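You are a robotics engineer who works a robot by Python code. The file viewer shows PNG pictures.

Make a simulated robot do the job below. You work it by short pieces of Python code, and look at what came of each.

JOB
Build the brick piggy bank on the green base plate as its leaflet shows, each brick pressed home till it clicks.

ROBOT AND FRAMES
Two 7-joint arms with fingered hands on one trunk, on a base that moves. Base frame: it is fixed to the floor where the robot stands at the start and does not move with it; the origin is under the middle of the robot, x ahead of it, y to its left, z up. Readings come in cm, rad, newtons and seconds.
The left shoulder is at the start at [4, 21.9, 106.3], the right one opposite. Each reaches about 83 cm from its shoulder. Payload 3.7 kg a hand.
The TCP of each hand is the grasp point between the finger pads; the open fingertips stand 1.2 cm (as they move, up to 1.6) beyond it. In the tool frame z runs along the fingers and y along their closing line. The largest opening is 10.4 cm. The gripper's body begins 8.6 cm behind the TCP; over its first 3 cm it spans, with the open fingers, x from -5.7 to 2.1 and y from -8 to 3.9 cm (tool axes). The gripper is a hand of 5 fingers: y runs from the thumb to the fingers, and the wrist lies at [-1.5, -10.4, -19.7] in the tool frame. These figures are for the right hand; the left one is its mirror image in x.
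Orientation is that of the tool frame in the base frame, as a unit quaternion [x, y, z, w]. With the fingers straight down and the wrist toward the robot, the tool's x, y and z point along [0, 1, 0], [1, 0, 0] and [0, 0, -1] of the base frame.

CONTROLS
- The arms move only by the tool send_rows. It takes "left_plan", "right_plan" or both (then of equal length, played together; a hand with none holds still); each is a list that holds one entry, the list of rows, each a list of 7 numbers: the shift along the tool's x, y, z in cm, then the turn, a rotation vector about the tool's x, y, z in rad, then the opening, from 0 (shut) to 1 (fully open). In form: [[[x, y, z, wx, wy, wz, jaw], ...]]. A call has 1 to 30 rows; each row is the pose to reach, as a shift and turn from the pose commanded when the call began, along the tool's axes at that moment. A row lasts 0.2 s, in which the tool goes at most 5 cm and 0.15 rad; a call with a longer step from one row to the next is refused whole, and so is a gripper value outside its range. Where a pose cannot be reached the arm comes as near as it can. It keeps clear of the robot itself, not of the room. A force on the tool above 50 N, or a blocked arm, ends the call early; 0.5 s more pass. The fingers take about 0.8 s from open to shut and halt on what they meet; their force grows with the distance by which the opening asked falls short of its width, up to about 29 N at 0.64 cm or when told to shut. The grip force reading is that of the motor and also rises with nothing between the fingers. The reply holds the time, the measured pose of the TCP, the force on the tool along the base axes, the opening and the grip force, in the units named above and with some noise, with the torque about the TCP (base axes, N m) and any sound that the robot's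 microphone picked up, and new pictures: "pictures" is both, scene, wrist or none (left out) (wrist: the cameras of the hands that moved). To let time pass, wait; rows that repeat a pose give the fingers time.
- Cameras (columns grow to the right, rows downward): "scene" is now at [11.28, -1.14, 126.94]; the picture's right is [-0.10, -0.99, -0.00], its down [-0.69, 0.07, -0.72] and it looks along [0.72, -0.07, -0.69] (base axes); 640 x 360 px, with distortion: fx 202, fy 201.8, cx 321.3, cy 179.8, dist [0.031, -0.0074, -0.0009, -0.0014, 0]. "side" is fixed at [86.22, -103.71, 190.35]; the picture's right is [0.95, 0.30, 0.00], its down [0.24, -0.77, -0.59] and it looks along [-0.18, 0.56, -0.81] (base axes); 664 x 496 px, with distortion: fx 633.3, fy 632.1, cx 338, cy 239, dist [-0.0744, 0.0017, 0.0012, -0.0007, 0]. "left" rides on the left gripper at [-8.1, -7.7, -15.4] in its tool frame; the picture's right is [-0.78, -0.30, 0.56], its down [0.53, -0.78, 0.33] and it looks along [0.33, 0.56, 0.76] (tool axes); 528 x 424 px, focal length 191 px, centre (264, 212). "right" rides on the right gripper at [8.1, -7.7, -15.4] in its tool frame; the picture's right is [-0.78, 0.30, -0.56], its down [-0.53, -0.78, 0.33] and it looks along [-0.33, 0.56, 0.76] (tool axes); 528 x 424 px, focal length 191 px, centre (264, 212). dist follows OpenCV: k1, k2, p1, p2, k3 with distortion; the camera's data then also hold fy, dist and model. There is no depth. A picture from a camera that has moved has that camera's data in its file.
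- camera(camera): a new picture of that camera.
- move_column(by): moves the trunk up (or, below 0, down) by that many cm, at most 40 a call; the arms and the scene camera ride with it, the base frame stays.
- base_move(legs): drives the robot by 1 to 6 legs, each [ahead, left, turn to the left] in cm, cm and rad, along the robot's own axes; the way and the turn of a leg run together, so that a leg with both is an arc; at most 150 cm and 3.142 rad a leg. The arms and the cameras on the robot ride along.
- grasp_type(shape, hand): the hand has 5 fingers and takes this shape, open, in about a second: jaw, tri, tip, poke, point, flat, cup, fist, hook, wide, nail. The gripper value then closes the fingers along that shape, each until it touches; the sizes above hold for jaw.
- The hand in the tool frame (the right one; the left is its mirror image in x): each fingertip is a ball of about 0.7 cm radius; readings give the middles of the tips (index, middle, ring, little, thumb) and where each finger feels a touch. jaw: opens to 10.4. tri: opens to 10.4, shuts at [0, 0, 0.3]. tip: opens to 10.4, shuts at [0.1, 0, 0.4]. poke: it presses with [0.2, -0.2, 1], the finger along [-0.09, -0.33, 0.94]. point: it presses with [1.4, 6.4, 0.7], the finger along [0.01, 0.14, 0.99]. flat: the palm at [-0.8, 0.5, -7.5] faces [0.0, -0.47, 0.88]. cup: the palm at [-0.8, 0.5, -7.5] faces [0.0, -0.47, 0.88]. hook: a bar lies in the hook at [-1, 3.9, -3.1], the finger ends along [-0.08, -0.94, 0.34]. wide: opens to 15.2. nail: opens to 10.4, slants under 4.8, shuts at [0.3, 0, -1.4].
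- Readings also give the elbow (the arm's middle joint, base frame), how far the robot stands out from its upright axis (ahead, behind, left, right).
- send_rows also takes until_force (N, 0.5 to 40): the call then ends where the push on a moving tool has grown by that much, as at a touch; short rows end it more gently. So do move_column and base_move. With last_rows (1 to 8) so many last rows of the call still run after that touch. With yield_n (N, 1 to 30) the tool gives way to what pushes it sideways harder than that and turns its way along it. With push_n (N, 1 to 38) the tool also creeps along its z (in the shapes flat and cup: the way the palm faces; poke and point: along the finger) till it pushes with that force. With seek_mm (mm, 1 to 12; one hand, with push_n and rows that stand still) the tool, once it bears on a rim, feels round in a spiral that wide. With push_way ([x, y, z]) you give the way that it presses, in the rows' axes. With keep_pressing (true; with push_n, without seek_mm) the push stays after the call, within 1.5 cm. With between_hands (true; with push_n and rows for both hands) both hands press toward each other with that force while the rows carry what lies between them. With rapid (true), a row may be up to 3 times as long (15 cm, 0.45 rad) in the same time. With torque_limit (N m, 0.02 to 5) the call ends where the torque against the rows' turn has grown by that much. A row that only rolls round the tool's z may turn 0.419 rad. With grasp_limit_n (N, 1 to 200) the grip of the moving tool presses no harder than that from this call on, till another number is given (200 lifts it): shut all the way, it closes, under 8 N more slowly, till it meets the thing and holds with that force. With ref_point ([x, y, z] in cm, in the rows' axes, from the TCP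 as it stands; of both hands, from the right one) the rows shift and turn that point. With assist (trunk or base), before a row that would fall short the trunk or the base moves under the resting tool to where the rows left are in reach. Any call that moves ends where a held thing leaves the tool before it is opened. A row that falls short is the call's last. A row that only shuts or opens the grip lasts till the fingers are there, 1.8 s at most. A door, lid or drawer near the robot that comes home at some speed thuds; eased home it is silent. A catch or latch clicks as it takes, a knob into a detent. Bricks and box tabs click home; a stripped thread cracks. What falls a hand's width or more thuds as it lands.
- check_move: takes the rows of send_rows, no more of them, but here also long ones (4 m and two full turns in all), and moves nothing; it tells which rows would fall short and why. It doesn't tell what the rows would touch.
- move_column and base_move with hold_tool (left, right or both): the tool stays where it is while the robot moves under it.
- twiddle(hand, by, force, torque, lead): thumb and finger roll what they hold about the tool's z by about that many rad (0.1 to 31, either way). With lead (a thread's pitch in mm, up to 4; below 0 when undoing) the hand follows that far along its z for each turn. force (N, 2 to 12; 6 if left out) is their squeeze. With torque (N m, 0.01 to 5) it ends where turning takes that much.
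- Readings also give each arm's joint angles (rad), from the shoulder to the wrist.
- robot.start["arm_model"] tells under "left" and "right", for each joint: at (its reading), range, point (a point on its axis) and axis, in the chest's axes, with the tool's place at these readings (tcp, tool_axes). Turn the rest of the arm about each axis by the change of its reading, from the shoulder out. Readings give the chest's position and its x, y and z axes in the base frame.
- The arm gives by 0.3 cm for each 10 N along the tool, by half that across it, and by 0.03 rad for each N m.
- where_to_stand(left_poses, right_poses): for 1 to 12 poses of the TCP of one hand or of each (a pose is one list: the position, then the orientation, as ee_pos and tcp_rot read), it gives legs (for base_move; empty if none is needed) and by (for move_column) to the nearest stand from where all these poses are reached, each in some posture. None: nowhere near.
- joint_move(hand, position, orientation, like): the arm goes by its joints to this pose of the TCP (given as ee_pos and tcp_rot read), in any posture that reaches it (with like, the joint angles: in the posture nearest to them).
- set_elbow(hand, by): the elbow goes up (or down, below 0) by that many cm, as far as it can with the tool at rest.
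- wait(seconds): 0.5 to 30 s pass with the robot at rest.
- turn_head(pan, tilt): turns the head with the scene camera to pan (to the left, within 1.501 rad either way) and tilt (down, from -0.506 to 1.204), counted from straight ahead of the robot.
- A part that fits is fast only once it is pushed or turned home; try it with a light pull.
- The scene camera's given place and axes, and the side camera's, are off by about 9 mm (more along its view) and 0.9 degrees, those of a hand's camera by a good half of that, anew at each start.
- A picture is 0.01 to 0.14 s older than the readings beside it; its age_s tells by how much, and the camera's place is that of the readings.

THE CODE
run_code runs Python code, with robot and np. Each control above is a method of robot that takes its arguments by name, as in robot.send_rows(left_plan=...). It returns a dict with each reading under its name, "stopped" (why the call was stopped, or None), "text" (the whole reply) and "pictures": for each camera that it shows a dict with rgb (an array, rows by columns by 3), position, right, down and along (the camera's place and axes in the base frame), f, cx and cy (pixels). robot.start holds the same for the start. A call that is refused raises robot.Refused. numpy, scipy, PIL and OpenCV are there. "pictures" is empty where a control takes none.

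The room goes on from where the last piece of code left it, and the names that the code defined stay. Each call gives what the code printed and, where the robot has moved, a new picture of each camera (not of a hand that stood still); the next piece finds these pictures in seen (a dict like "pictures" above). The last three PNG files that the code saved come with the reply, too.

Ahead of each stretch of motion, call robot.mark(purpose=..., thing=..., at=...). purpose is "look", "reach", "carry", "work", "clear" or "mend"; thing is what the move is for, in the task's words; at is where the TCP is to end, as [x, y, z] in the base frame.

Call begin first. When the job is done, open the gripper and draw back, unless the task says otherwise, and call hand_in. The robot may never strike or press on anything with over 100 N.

Request:
begin()

```text
The code runs in /workdir/runs/start0.
clock: 0.0
left_ee_pos: [58.82, 4.23, 97.88]
left_tcp_rot: [0.707, 0.707, 0.0, -0.001]
left_ft_force: [-0.3, -0.4, -0.2]
left_ft_torque: [-0.01, 0.03, 0.03]
left_width: 10.37
left_grip_force: 0.1
left_shape: jaw
left_fingertips: [[-0.6, 5.85, 0.32], [1.09, 5.92, 0.36], [2.78, 6.03, 0.0], [4.35, 5.71, -1.93], [0.0, -5.9, 0.19]]
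left_joint angles: [1.368, 0.185, -0.862, 1.443, 0.654, -1.801, 0.827]
left_elbow: [34.86, 26.43, 101.26]
right_ee_pos: [36.84, -34.39, 100.91]
right_tcp_rot: [0.707, 0.707, 0.0, 0.0]
right_ft_force: [0.0, -0.1, 1.5]
right_ft_torque: [0.0, 0.01, -0.02]
right_width: 10.37
right_grip_force: 0.1
right_shape: jaw
right_fingertips: [[0.61, 5.87, 0.28], [-1.16, 5.87, 0.43], [-2.78, 5.84, 0.11], [-4.27, 5.67, -1.86], [-0.05, -5.81, 0.21]]
right_joint angles: [0.365, 2.04, -0.045, 2.248, 1.733, -1.025, 0.689]
right_elbow: [0.91, -50.09, 120.2]
trunk travel left (down, up): [-30.0, 17.1]
robot x, y, heading: [-0.25, 0.19, -0.0]
stands out: [66.5, 39.9, 33.6, 58.3]
chest position: [0.15, -0.04, 106.24]
chest axes: [[1.0, 0.0, -0.0012], [0.0, 1.0, 0.0016], [0.0012, -0.0016, 1.0]]
head pan, tilt: [-0.103, 0.759]
at 0 s; pictures: scene, right, left, side
```

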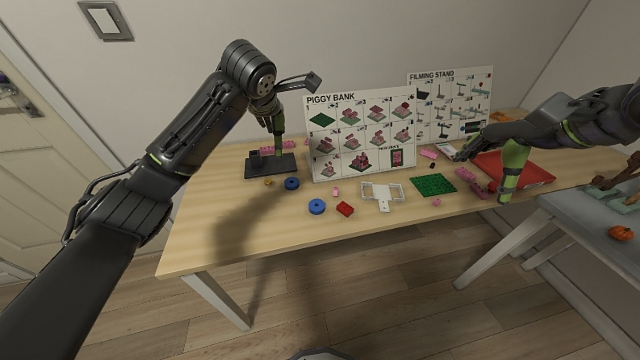

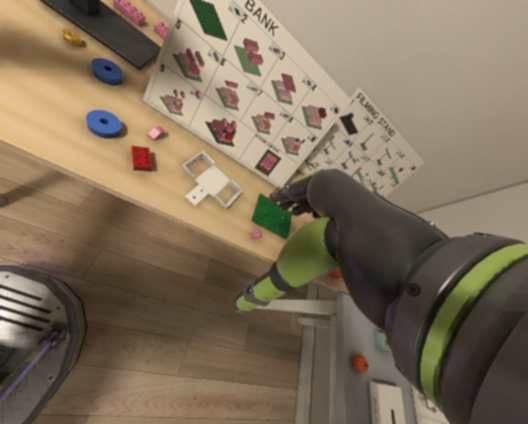

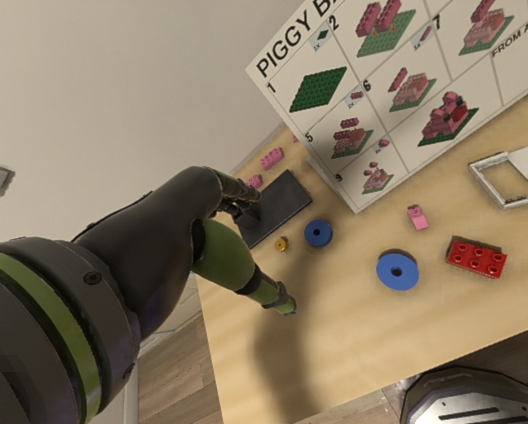

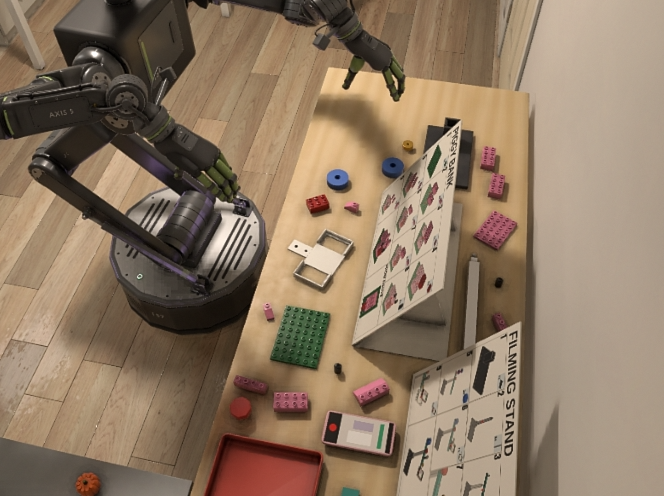

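```python
import cv2, numpy as np
from PIL import Image
print(robot.start.keys())
P=robot.start['pictures']
for k,v in P.items():
    print(k,{a:(b if a!='rgb' else b.shape) for a,b in v.items()})
def crop(p,x0,y0,x1,y1,s,name):
    im=p['rgb'] if isinstance(p,dict) else p
    c=cv2.resize(im[y0:y1,x0:x1],None,fx=s,fy=s,interpolation=cv2.INTER_CUBIC)
    Image.fromarray(c).save(name)
crop(P['scene'],290,60,520,220,5,'a.png')
crop(P['left'],240,0,528,230,4,'b.png')
crop(P['side'],220,100,550,470,3,'c.png')
print(robot.start['arm_model'])
```

```text
dict_keys(['stopped', 'text', 'clock', 'left_ee_pos', 'left_tcp_rot', 'left_ft_force', 'left_ft_torque', 'left_width', 'left_grip_force', 'left_shape', 'left_fingertips', 'left_joint angles', 'left_elbow', 'right_ee_pos', 'right_tcp_rot', 'right_ft_force', 'right_ft_torque', 'right_width', 'right_grip_force', 'right_shape', 'right_fingertips', 'right_joint angles', 'right_elbow', 'trunk travel left (down, up)', 'robot x, y, heading', 'stands out', 'chest position', 'chest axes', 'head pan, tilt', 'pictures', 'arm_model'])
scene {'position': array([ 11.28,  -1.14, 126.94]), 'right': array([-0.1032, -0.9947, -0.0014]), 'down': array([-0.6857,  0.0722, -0.7243]), 'along': array([ 0.7206, -0.0738, -0.6895]), 'f': 202.0, 'cx': 321.3, 'cy': 179.8, 'fy': 201.8, 'dist': array([ 0.031 , -0.0074, -0.0009, -0.0014,  0.    ]), 'model': 'radial', 'age_s': 0.036, 'rgb': (360, 640, 3)}
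right {'position': array([ 29.14, -26.24, 116.45]), 'right': array([ 0.2963, -0.7763,  0.5564]), 'down': array([-0.777 , -0.5347, -0.3323]), 'along': array([ 0.5555, -0.3339, -0.7616]), 'f': 190.8, 'cx': 264.0, 'cy': 212.0, 'age_s': 0.038, 'rgb': (424, 528, 3)}
left {'position': array([ 51.09,  -3.79, 113.29]), 'right': array([-0.298 , -0.7759, -0.556 ]), 'down': array([-0.777 ,  0.5356, -0.3309]), 'along': array([ 0.5545,  0.3333, -0.7625]), 'f': 190.8, 'cx': 264.0, 'cy': 212.0, 'age_s': 0.053, 'rgb': (424, 528, 3)}
side {'position': array([  86.22, -103.71,  190.35]), 'right': array([0.9545, 0.2982, 0.    ]), 'down': array([ 0.2409, -0.7712, -0.5893]), 'along': array([-0.1757,  0.5625, -0.8079]), 'f': 633.3, 'cx': 338.0, 'cy': 239.0, 'fy': 632.1, 'dist': array([-0.0744,  0.0017,  0.0012, -0.0007,  0.    ]), 'model': 'radial', 'age_s': 0.046, 'rgb': (496, 664, 3)}
{'left': {'at': [1.36904, 0.18518, -0.86184, 1.44304, 0.65432, -1.80205, 0.82781], 'range': [[-1.15192, 2.96706], [-0.40143, 2.56563], [-2.56563, 2.56563], [0.03491, 2.51327], [-2.86234, 2.86234], [-2.00713, 2.00713], [-3.00197, 3.00197]], 'point': [[3.88, 15.23, 0.04], [3.88, 22.08, 0.03], [13.04, 23.83, -1.84], [34.96, 26.42, -4.97], [40.43, 20.27, -0.07], [48.14, 6.02, 11.51], [51.46, 6.02, 7.12]], 'axis': [[0.0, -1.0, 0.0016], [0.1992, 0.0015, 0.98], [-0.9632, -0.1839, 0.1961], [-0.0337, -0.6411, -0.7667], [-0.3873, 0.7156, -0.5814], [-0.5875, -0.6775, -0.4425], [-0.6028, 0.0016, 0.7979]], 'slides': [False, False, False, False, False, False, False], 'tcp': [58.61, 4.48, -8.2], 'tool_axes': [[-0.0002, 1.0, -0.0022], [1.0, 0.0002, 0.0013], [0.0013, -0.0022, -1.0]]}, 'right': {'at': [0.36477, 2.03994, -0.04608, 2.24886, 1.73294, -1.02468, 0.6901], 'range': [[-1.15192, 2.96706], [-0.40143, 2.56563], [-2.56563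, 2.56563], [0.03491, 2.51327], [-2.86234, 2.86234], [-2.00713, 2.00713], [-3.00197, 3.00197]], 'point': [[3.88, -14.9, 0.09], [3.88, -21.75, 0.1], [2.34, -30.23, 4.13], [0.64, -50.06, 14.17], [9.44, -46.38, 15.07], [26.15, -35.57, 14.73], [29.48, -35.58, 10.35]], 'axis': [[0.0, -1.0, 0.0016], [-0.9338, -0.0006, -0.3578], [-0.1618, -0.8913, 0.4237], [-0.2758, 0.453, 0.8478], [0.8394, 0.5432, -0.0172], [0.5067, -0.7707, 0.3864], [0.604, -0.0025, -0.797]], 'slides': [False, False, False, False, False, False, False], 'tcp': [36.65, -34.12, -4.97], 'tool_axes': [[0.0009, 1.0, -0.0024], [1.0, -0.0009, 0.0027], [0.0027, -0.0024, -1.0]]}}
at 0 s; pictures: a.png, b.png, c.png
```

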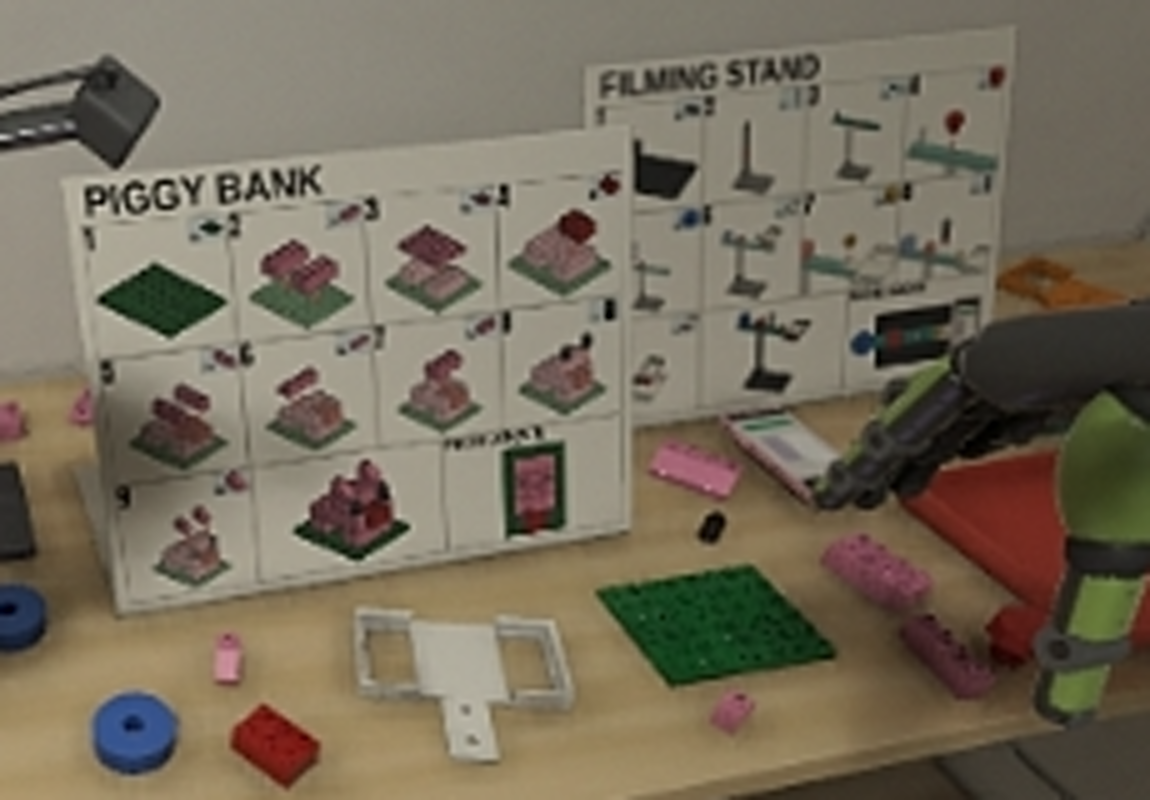

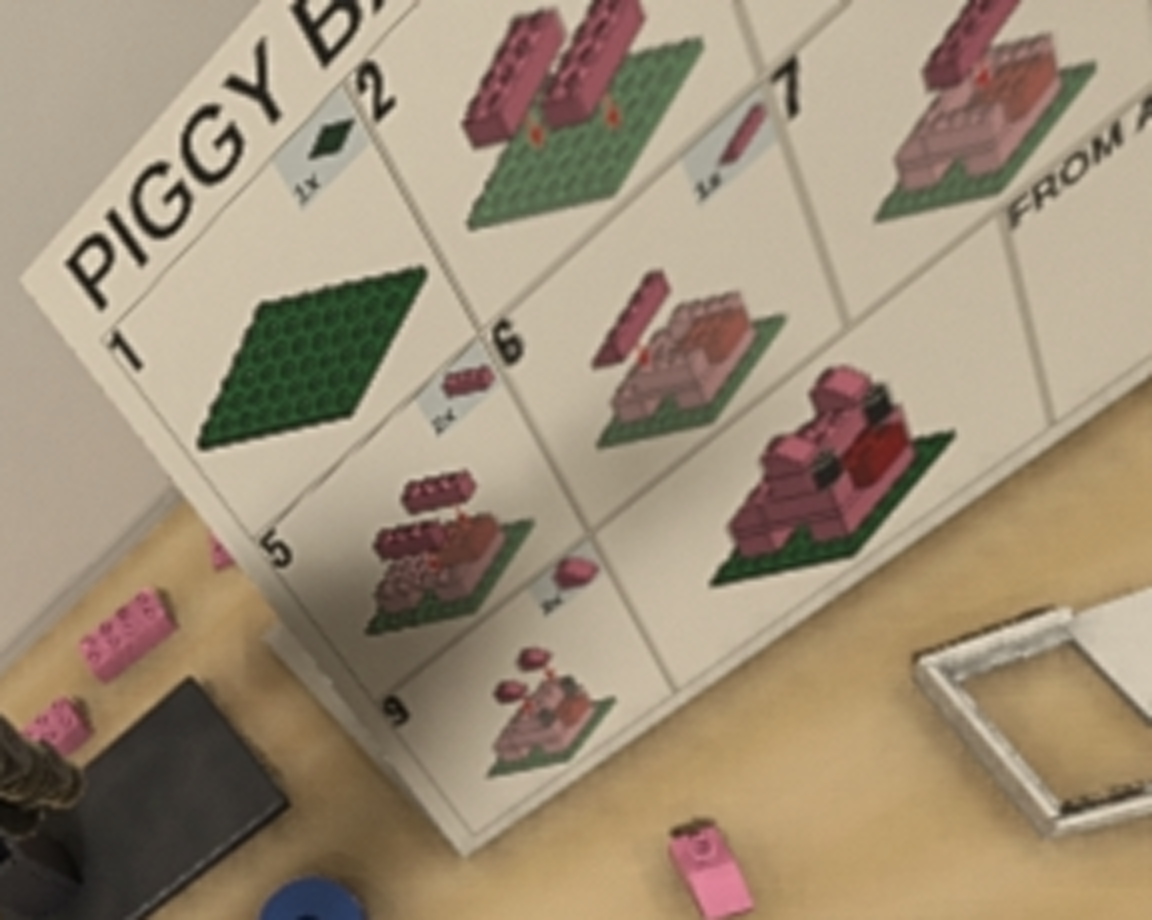

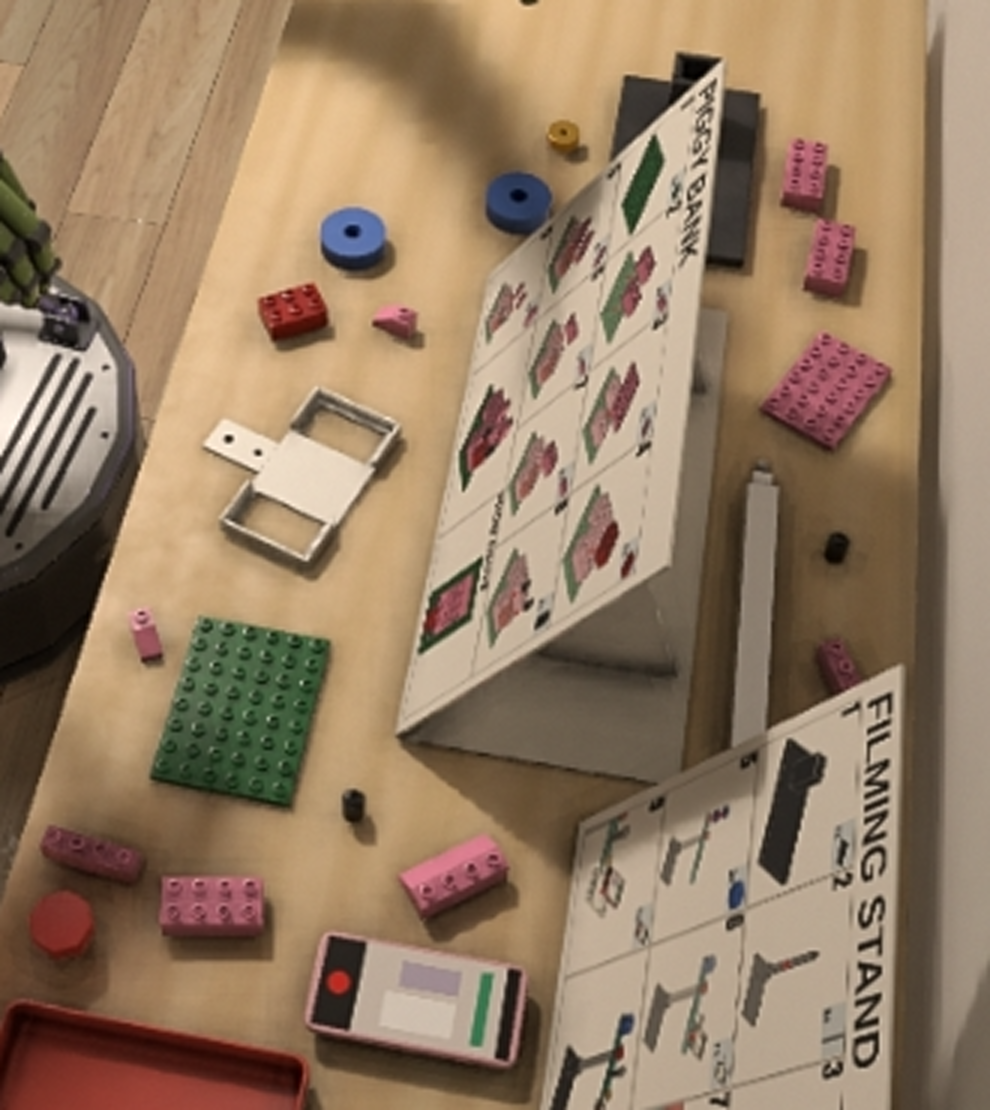

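```python
from scipy.spatial.transform import Rotation as Rot
np.set_printoptions(precision=2,suppress=True,linewidth=160)
def Kof(p):
    return np.array([[p['f'],0,p['cx']],[0,p.get('fy',p['f']),p['cy']],[0,0,1.]])
def Rof(p):
    R=np.array([p['right'],p['down'],p['along']],float)
    u,s,vt=np.linalg.svd(R); return u@vt
def ray(p,uv):
    d=np.array(p.get('dist',np.zeros(5)),float)
    n=cv2.undistortPoints(np.array([[uv]],float),Kof(p),d)[0,0]
    v=Rof(p).T@np.array([n[0],n[1],1.]); return v/np.linalg.norm(v)
def onz(p,uv,z):
    v=ray(p,uv); o=np.array(p['position'],float); return o+v*(z-o[2])/v[2]
def proj(p,X):
    X=np.atleast_2d(np.array(X,float))
    Xc=(X-np.array(p['position']))@Rof(p).T
    uv,_=cv2.projectPoints(Xc,np.zeros(3),np.zeros(3),Kof(p),np.array(p.get('dist',np.zeros(5)),float))
    return uv[:,0,:]
def tri(obs):
    A=np.zeros((3,3));b=np.zeros(3)
    for p,uv in obs:
        v=ray(p,uv);M=np.eye(3)-np.outer(v,v);A+=M;b+=M@np.array(p['position'])
    X=np.linalg.solve(A,b)
    return X,[np.linalg.norm(np.cross(X-p['position'],ray(p,uv))) for p,uv in obs]
def avgcam(name,n=8):
    ps=[robot.camera(camera=name)['pictures'][name] for i in range(n)]
    q=dict(ps[0]); q['rgb']=np.clip(np.mean([p['rgb'].astype(float) for p in ps],0)+.5,0,255).astype(np.uint8)
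    for k in ('position','right','down','along'): q[k]=np.mean([p[k] for p in ps],0)
    return q
S0=avgcam('side',8); C0=avgcam('scene',8); L0=avgcam('left',8); R0=avgcam('right',8)
def sc(x,y): return (290+(x+.5)/5-.5,60+(y+.5)/5-.5)
def sd(x,y): return (220+(x+.5)/3-.5,100+(y+.5)/3-.5)
for n,a,b in [('pl FL',(598,591),(330,642)),('pl FR',(752,566),(292,806)),('pl NR',(835,655),(150,776)),('pl NL',(671,686),(200,618)),('leaf BR',(630,531),(398,735)),('leaf TR',(630,126),(668,567)),('leaf TL',(63,178),(722,62)),('leaf BL',(118,612),(490,272)),('blue',(134,724),(353,232))]:
    print(n,tri([(C0,sc(*a)),(S0,sd(*b))]))
crop(C0,290,60,520,220,5,'a.png')
crop(R0,130,0,430,260,4,'b.png')
crop(S0,220,270,400,430,6,'c.png')
print(robot.wait(seconds=0.5)['text'] if False else '')
```

```text
pl FL (array([ 64.97, -41.11,  73.06]), [np.float64(0.15850713822093493), np.float64(0.15850713822093004)])
pl FR (array([ 66.32, -54.01,  73.34]), [np.float64(0.014440110775812545), np.float64(0.01444011077581195)])
pl NR (array([ 56.52, -54.81,  73.34]), [np.float64(0.00395041383242817), np.float64(0.003950413832424254)])
pl NL (array([ 55.34, -42.11,  72.87]), [np.float64(0.09364034710255881), np.float64(0.09364034710256174)])
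leaf BR (array([ 71.62, -46.68,  73.13]), [np.float64(0.15572653094854597), np.float64(0.1557265309485553)])
leaf TR (array([ 86.62, -44.75,  99.76]), [np.float64(0.5316221004061465), np.float64(0.5316221004061705)])
leaf TL (array([81.76, -2.43, 99.36]), [np.float64(0.8344059586697403), np.float64(0.8344059586697372)])
leaf BL (array([66.85, -3.96, 72.56]), [np.float64(0.35257832304578224), np.float64(0.35257832304577374)])
blue (array([55.08, -4.08, 73.45]), [np.float64(0.19455495185519323), np.float64(0.19455495185517804)])
at 0 s; pictures: a.png, b.png, c.png
```

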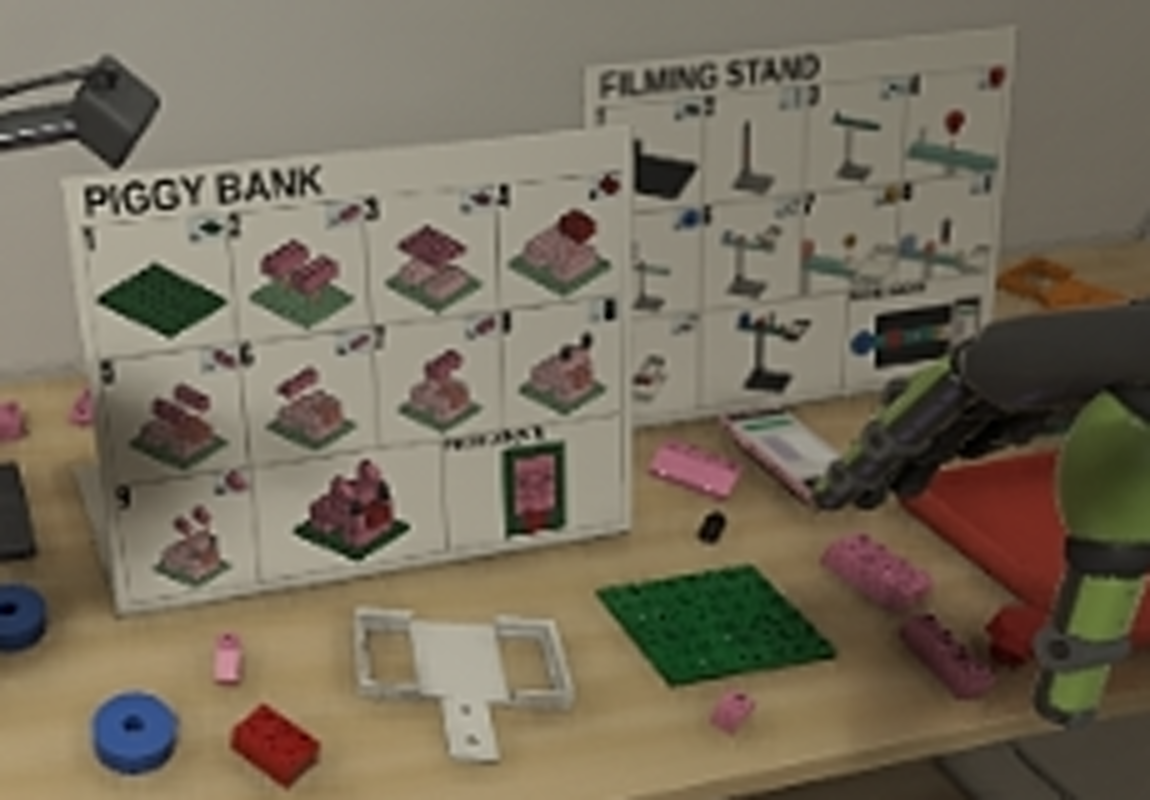

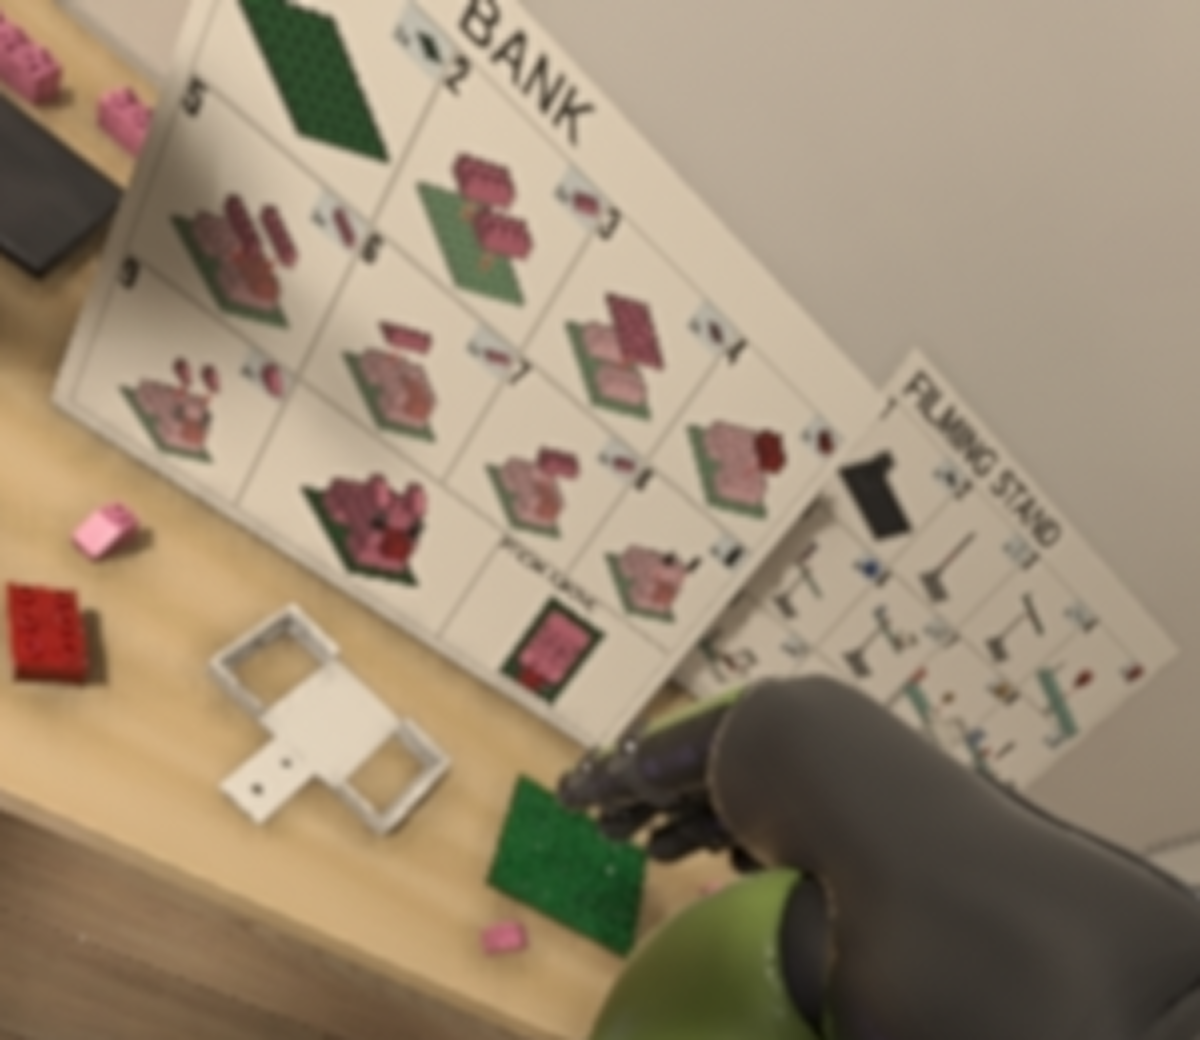

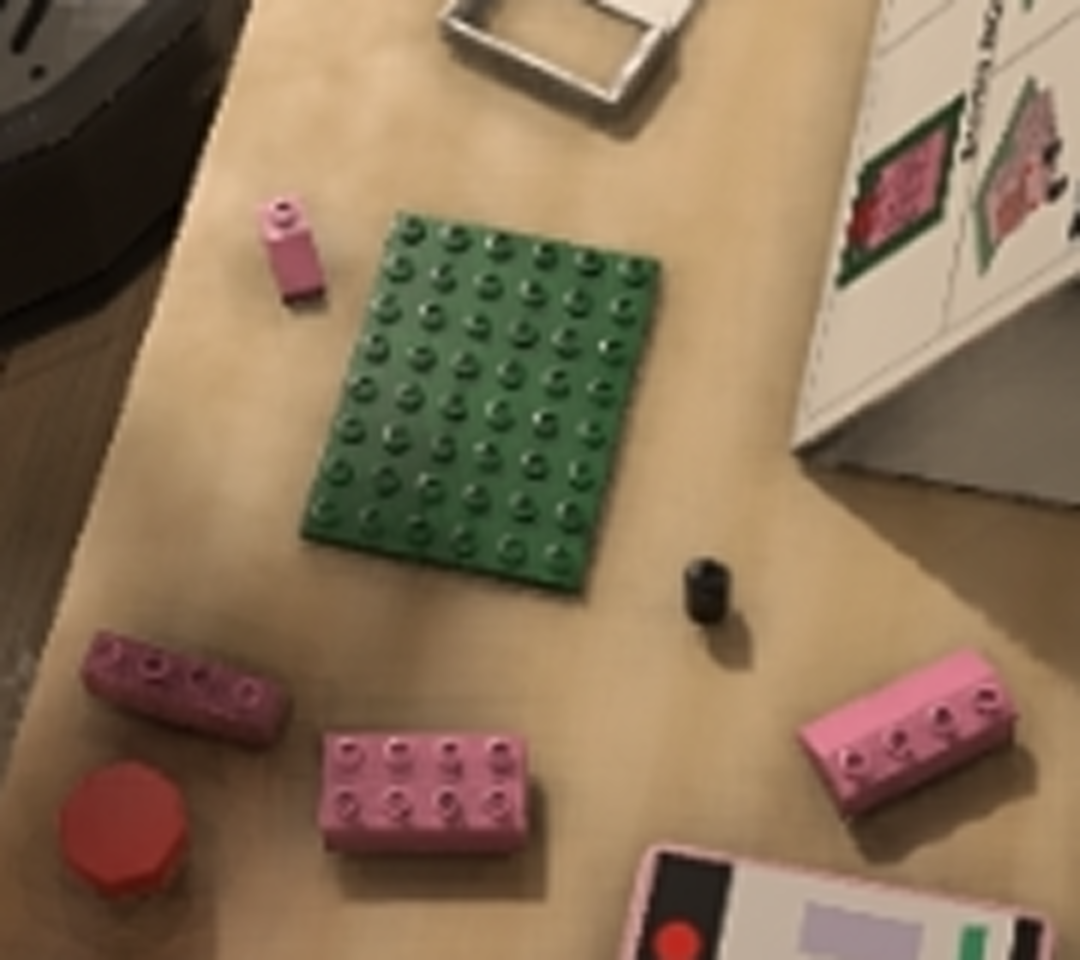

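```python
ZT=72.5
crop(S0,430,120,550,350,5,'a.png')
for n,uv,z in [('A 2x4',(805,170),74.4),('B 2x4',(831,252),74.4),('plate46',(827,388),73.1),('black2',(836,545),74),('1x4 b',(838,660),74.4),('red',(292,303),74.4),('ear1',(398,318),74),('ear2',(145,630),74),('black1',(353,800),74),('slope',(455,875),74),('2x4 C',(212,897),74.4),('1x4 a',(92,848),74.4),('wall1',(925,100),72.5),('wall2',(915,600),72.5),('edge1',(290,20),72.5),('edge2',(20,840),72.5),('foot1',(727,312),72.5),('foot2',(680,780),72.5),('bar1',(762,470),74),('bar2',(750,740),74),('FS TL',(904,665),99.5),('FS BL',(580,822),72.5)]:
    print(n,onz(S0,sd(*uv),z))
# rectify the leaflet from each camera
LB=dict(BL=np.array([66.85,-3.96,72.56]),BR=np.array([71.62,-46.68,73.13]),TR=np.array([86.62,-44.75,99.76]),TL=np.array([81.76,-2.43,99.36]))
def rect(p,W=1260,H=900,c=LB):
    u,v=np.meshgrid(np.linspace(0,1,W),np.linspace(0,1,H))
    X=(c['TL'][None,None]*((1-u)*(1-v))[...,None]+c['TR'][None,None]*(u*(1-v))[...,None]+c['BL'][None,None]*((1-u)*v)[...,None]+c['BR'][None,None]*(u*v)[...,None])
    uv=proj(p,X.reshape(-1,3)).reshape(H,W,2).astype(np.float32)
    return cv2.remap(p['rgb'],uv[...,0],uv[...,1],cv2.INTER_CUBIC)
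Image.fromarray(rect(L0)).save('b.png')
Image.fromarray(rect(S0)).save('c.png')
```

```text
A 2x4 [89.41 13.   74.4 ]
B 2x4 [92.92  4.52 74.4 ]
plate46 [94.86 -8.37 73.1 ]
black2 [ 97.68 -23.19  74.  ]
1x4 b [ 99.27 -32.86  74.4 ]
red [ 52.88 -13.7   74.4 ]
ear1 [ 61.24 -12.36  74.  ]
ear2 [ 52.35 -44.7   74.  ]
black1 [ 70.15 -52.69  74.  ]
slope [ 78.02 -55.76  74.  ]
2x4 C [ 63.61 -62.01  74.4 ]
1x4 a [ 55.01 -61.19  74.4 ]
wall1 [98.33 26.71 72.5 ]
wall2 [104.08 -25.14  72.5 ]
edge1 [41.54 19.49 72.5 ]
edge2 [ 49.73 -61.42  72.5 ]
foot1 [85.97 -2.66 72.5 ]
foot2 [ 90.64 -44.09  72.5 ]
bar1 [ 91.33 -18.23  74.  ]
bar2 [ 94.54 -40.54  74.  ]
FS TL [ 99.96 -47.45  99.5 ]
FS BL [ 84.88 -49.07  72.5 ]
at 0 s; pictures: a.png, b.png, c.png
```

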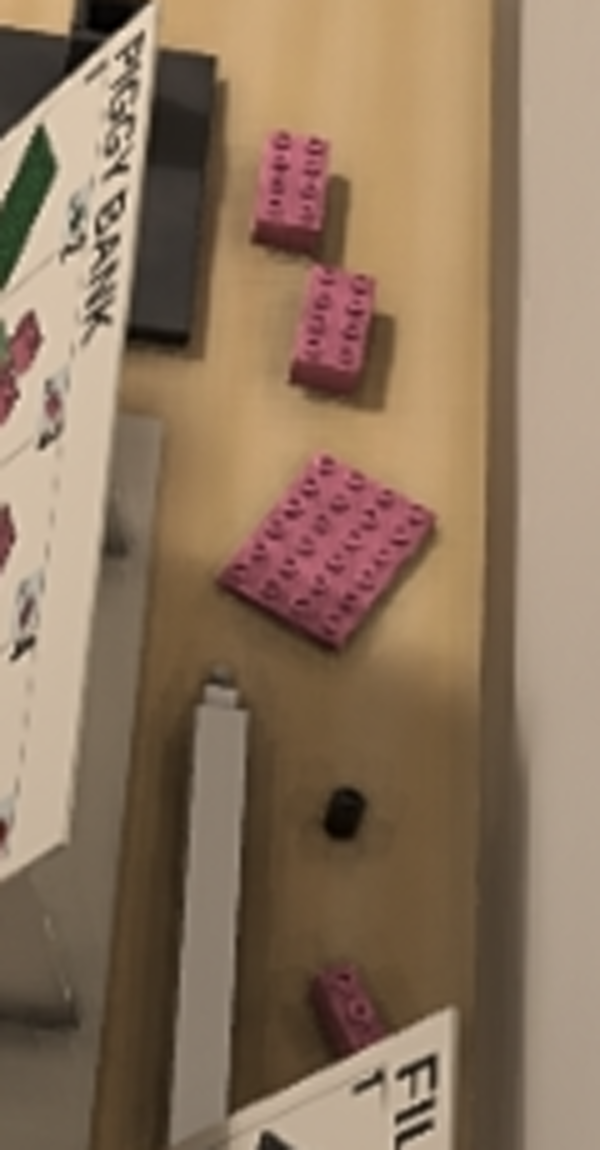

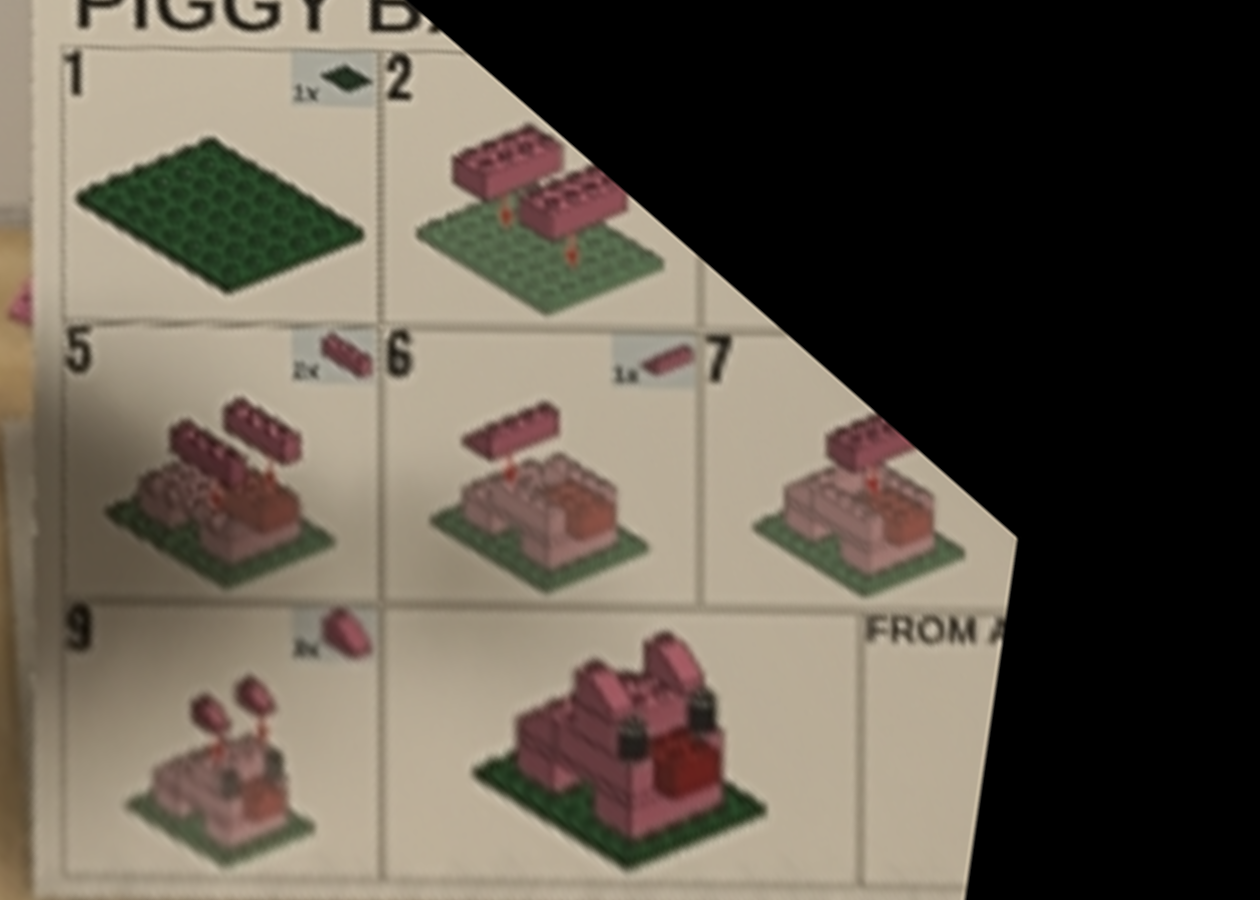

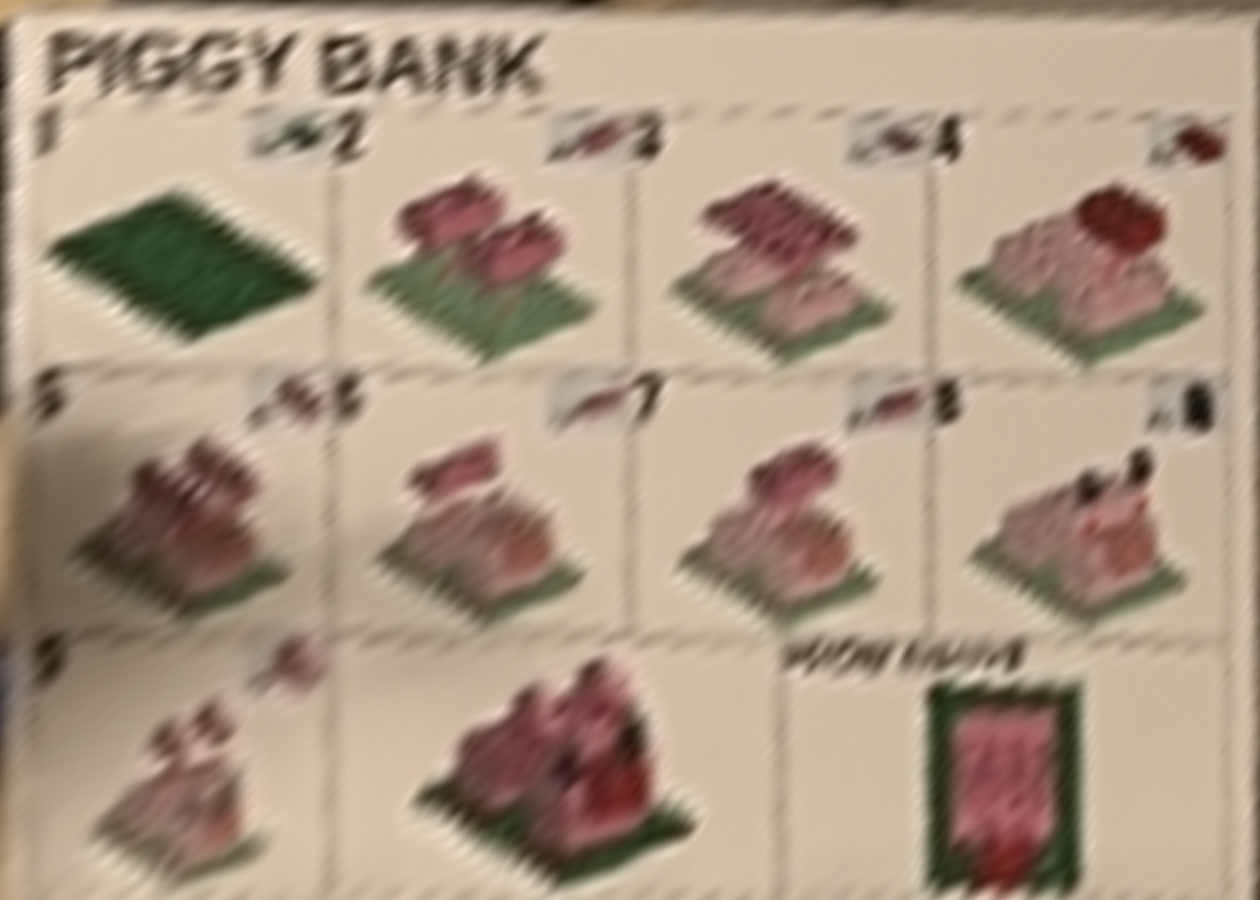

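```python
crop(S0,0,0,400,360,3,'a.png')
g=lambda im,gm: (255*(im/255.)**gm).astype(np.uint8)
crop(g(C0['rgb'],0.7),0,0,640,360,2,'b.png')
crop(g(S0['rgb'],0.7),0,0,664,496,2,'c.png')
TH=0.101
def T2(p):
    p=np.array(p,float); return np.array([p[0]*np.cos(TH)+p[1]*np.sin(TH),-p[0]*np.sin(TH)+p[1]*np.cos(TH),p[2]])
def B2(p):
    p=np.array(p,float); return np.array([p[0]*np.cos(TH)-p[1]*np.sin(TH),p[0]*np.sin(TH)+p[1]*np.cos(TH),p[2]])
for uv in [(330,68),(528,92)]: print(T2(onz(S0,uv,ZT)))
for uv in [(156,275),(247,331),(459,289)]: print(uv,T2(onz(C0,uv,ZT)),T2(onz(C0,uv,0)))
```

```text
[43.54 31.98 72.5 ]
[100.22  33.37  72.5 ]
(156, 275) [40.89 35.06 72.5 ] [80.56 84.78 -0.  ]
(247, 331) [23.8  11.57 72.5 ] [40.7  30.01  0.  ]
(459, 289) [ 21.88 -39.13  72.5 ] [ 36.23 -88.21   0.  ]
at 0 s; pictures: a.png, b.png, c.png
```

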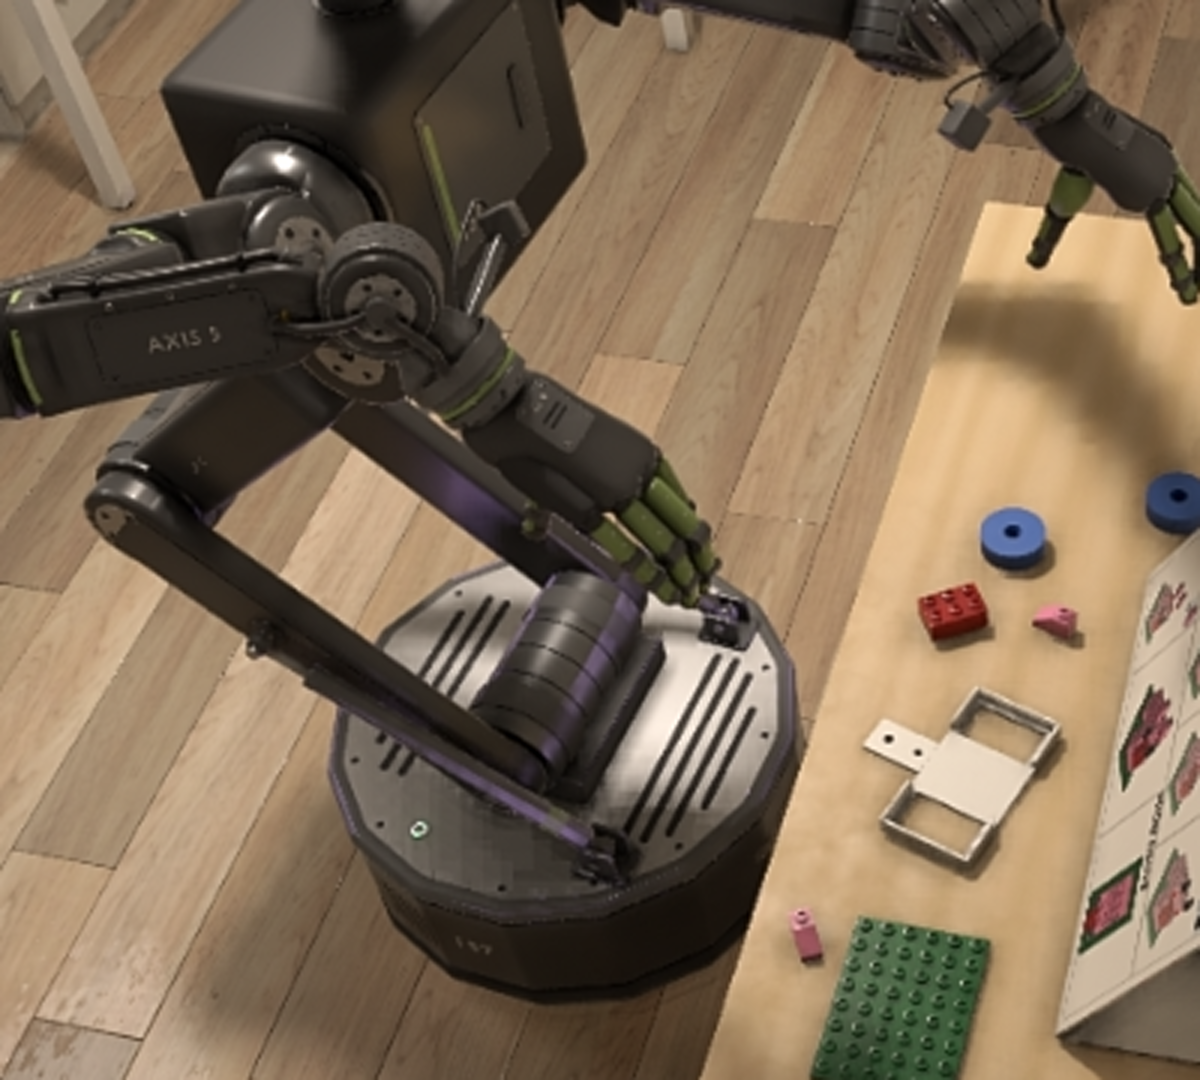

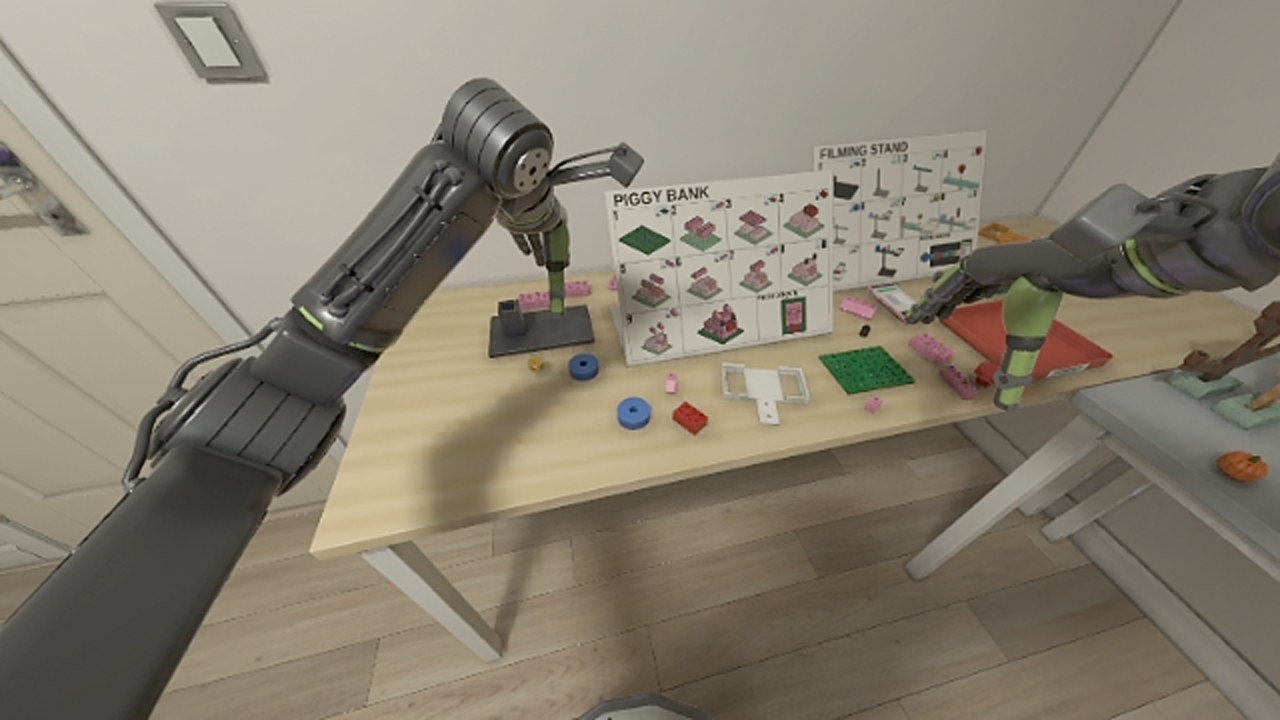

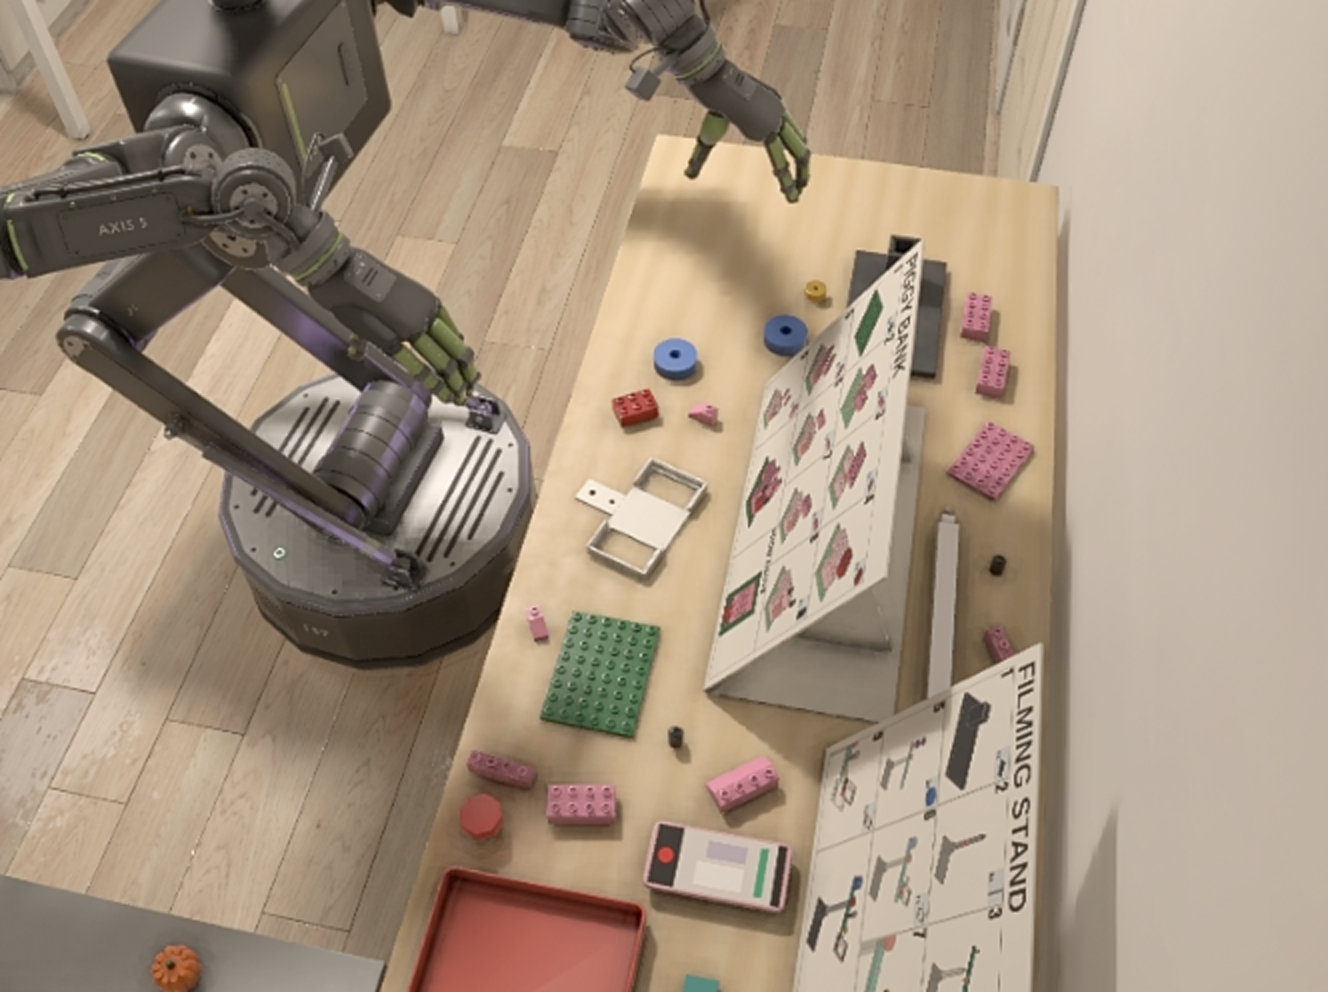

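```python
def ony(p,uv,y):
    v=ray(p,uv); o=np.array(p['position'],float); return o+v*(y-o[1])/v[1]
def onx(p,uv,x):
    v=ray(p,uv); o=np.array(p['position'],float); return o+v*(x-o[0])/v[0]
def s3(x,y): return ((x+.5)/3-.5,(y+.5)/3-.5)
for n,uv in [('waist',(358,362)),('knee',(110,517)),('low',(505,775)),('chest top back R',(163,88)),('chest top front R',(345,100)),('chest bot front R',(440,330)),('strut foot R',(605,860)),('shoulder2',(300,238))]:
    print(n,[ony(S0,s3(*uv),y) for y in (-8,-11,-14)])
print('chest bot front L',[ony(S0,s3(586,155),y) for y in (8,11,14)])
for z in (20,25,30): print(z,[onz(S0,s3(*uv),z) for uv in [(332,760),(800,700),(600,920),(520,560)]])
# wall: door frame / skirting
def s2(x,y): return ((x+.5)/2-.5,(y+.5)/2-.5)
print('skirt side',T2(onz(S0,s2(1000,170),0)),T2(onz(S0,s2(992,60),0)))
print('skirt scene',T2(onz(C0,s2(300,512),0)),T2(onz(C0,s2(60,560),0)),T2(onz(C0,s2(700,480),0)))
print('gray table',T2(onz(S0,s2(384,960),ZT)),T2(onz(S0,s2(0,878),ZT)),T2(onz(C0,s2(1073,393),ZT)),tri([(S0,s2(384,960)),(C0,s2(1073,393))]))
print('post',[ (T2(x[0]),x[1]) for x in [tri([(S0,s2(905,245)),(C0,s2(508,304))])]])
print('FS TL',[ (T2(x[0]),x[1]) for x in [tri([(S0,sd(904,665)),(C0,sc(585,66))])]])
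for k,v in LB.items(): print(k,T2(v))
```

```text
waist [array([-1.67, -8.  , 80.23]), array([  1.09, -11.  ,  83.69]), array([  3.84, -14.  ,  87.14])]
knee [array([-40.64,  -8.  ,  48.3 ]), array([-36.66, -11.  ,  52.75]), array([-32.68, -14.  ,  57.2 ])]
low [array([-2.63, -8.  , 18.12]), array([  0.16, -11.  ,  23.52]), array([  2.94, -14.  ,  28.92])]
chest top back R [array([-10.59,  -8.  , 105.96]), array([ -7.56, -11.  , 108.6 ]), array([ -4.52, -14.  , 111.25])]
chest top front R [array([  5.74,  -8.  , 108.01]), array([  8.27, -11.  , 110.59]), array([ 10.79, -14.  , 113.18])]
chest bot front R [array([ 7.74, -8.  , 86.28]), array([ 10.2 , -11.  ,  89.54]), array([ 12.66, -14.  ,  92.8 ])]
strut foot R [array([ 6.99, -8.  ,  5.  ]), array([  9.47, -11.  ,  10.81]), array([ 11.95, -14.  ,  16.62])]
shoulder2 [array([-2.91, -8.  , 93.29]), array([ -0.12, -11.  ,  96.33]), array([  2.68, -14.  ,  99.37])]
chest bot front L [array([14.54,  8.  , 93.28]), array([12.61, 11.  , 90.67]), array([10.69, 14.  , 88.07])]
20 [array([-20.97, -12.99,  20.  ]), array([25.47, 10.11, 20.  ]), array([ 15.95, -22.59,  20.  ]), array([-13.93,  19.6 ,  20.  ])]
25 [array([-17.83, -15.66,  25.  ]), array([27.26,  6.77, 25.  ]), array([ 18.02, -24.97,  25.  ]), array([-10.99,  15.99,  25.  ])]
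30 [array([-14.68, -18.32,  30.  ]), array([29.04,  3.43, 30.  ]), array([ 20.08, -27.35,  30.  ]), array([-8.05, 12.37, 30.  ])]
skirt side [102.59 124.99   0.  ] [ 98.79 167.15   0.  ]
skirt scene [94.65 93.16 -0.  ] [ 92.97 155.11   0.  ] [ 78.59 -36.24   0.  ]
gray table [ 42.9  -86.27  72.5 ] [  4.11 -87.09  72.5 ] [ 43.31 -86.22  72.5 ] (array([ 51.57, -81.43,  72.59]), [np.float64(0.19382358963953705), np.float64(0.19382358963952792)])
post [(array([80.32, 10.04, 79.39]), [np.float64(0.7539784310999873), np.float64(0.7539784310999879)])]
FS TL [(array([ 95.03, -56.88,  99.82]), [np.float64(0.6281132542126573), np.float64(0.6281132542126578)])]
BL [ 66.11 -10.68  72.56]
BR [ 66.55 -53.66  73.13]
TR [ 81.67 -53.26  99.76]
TL [ 81.1  -10.66  99.36]
at 0 s; pictures: none, as the robot has not moved
```

```python
import time,os
print(os.cpu_count())
big=rect(L0,2520,1800)
im=big[1200:1800,760:1720].copy()
Image.fromarray(cv2.resize(im,None,fx=1.3,fy=1.3)).save('a.png')
Image.fromarray(cv2.resize(big[640:1220,760:2000],None,fx=1,fy=1)).save('b.png')
Image.fromarray(cv2.resize(big[80:660,100:1400],None,fx=1,fy=1)).save('c.png')
```

```text
2
at 0 s; pictures: a.png, b.png, c.png
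```

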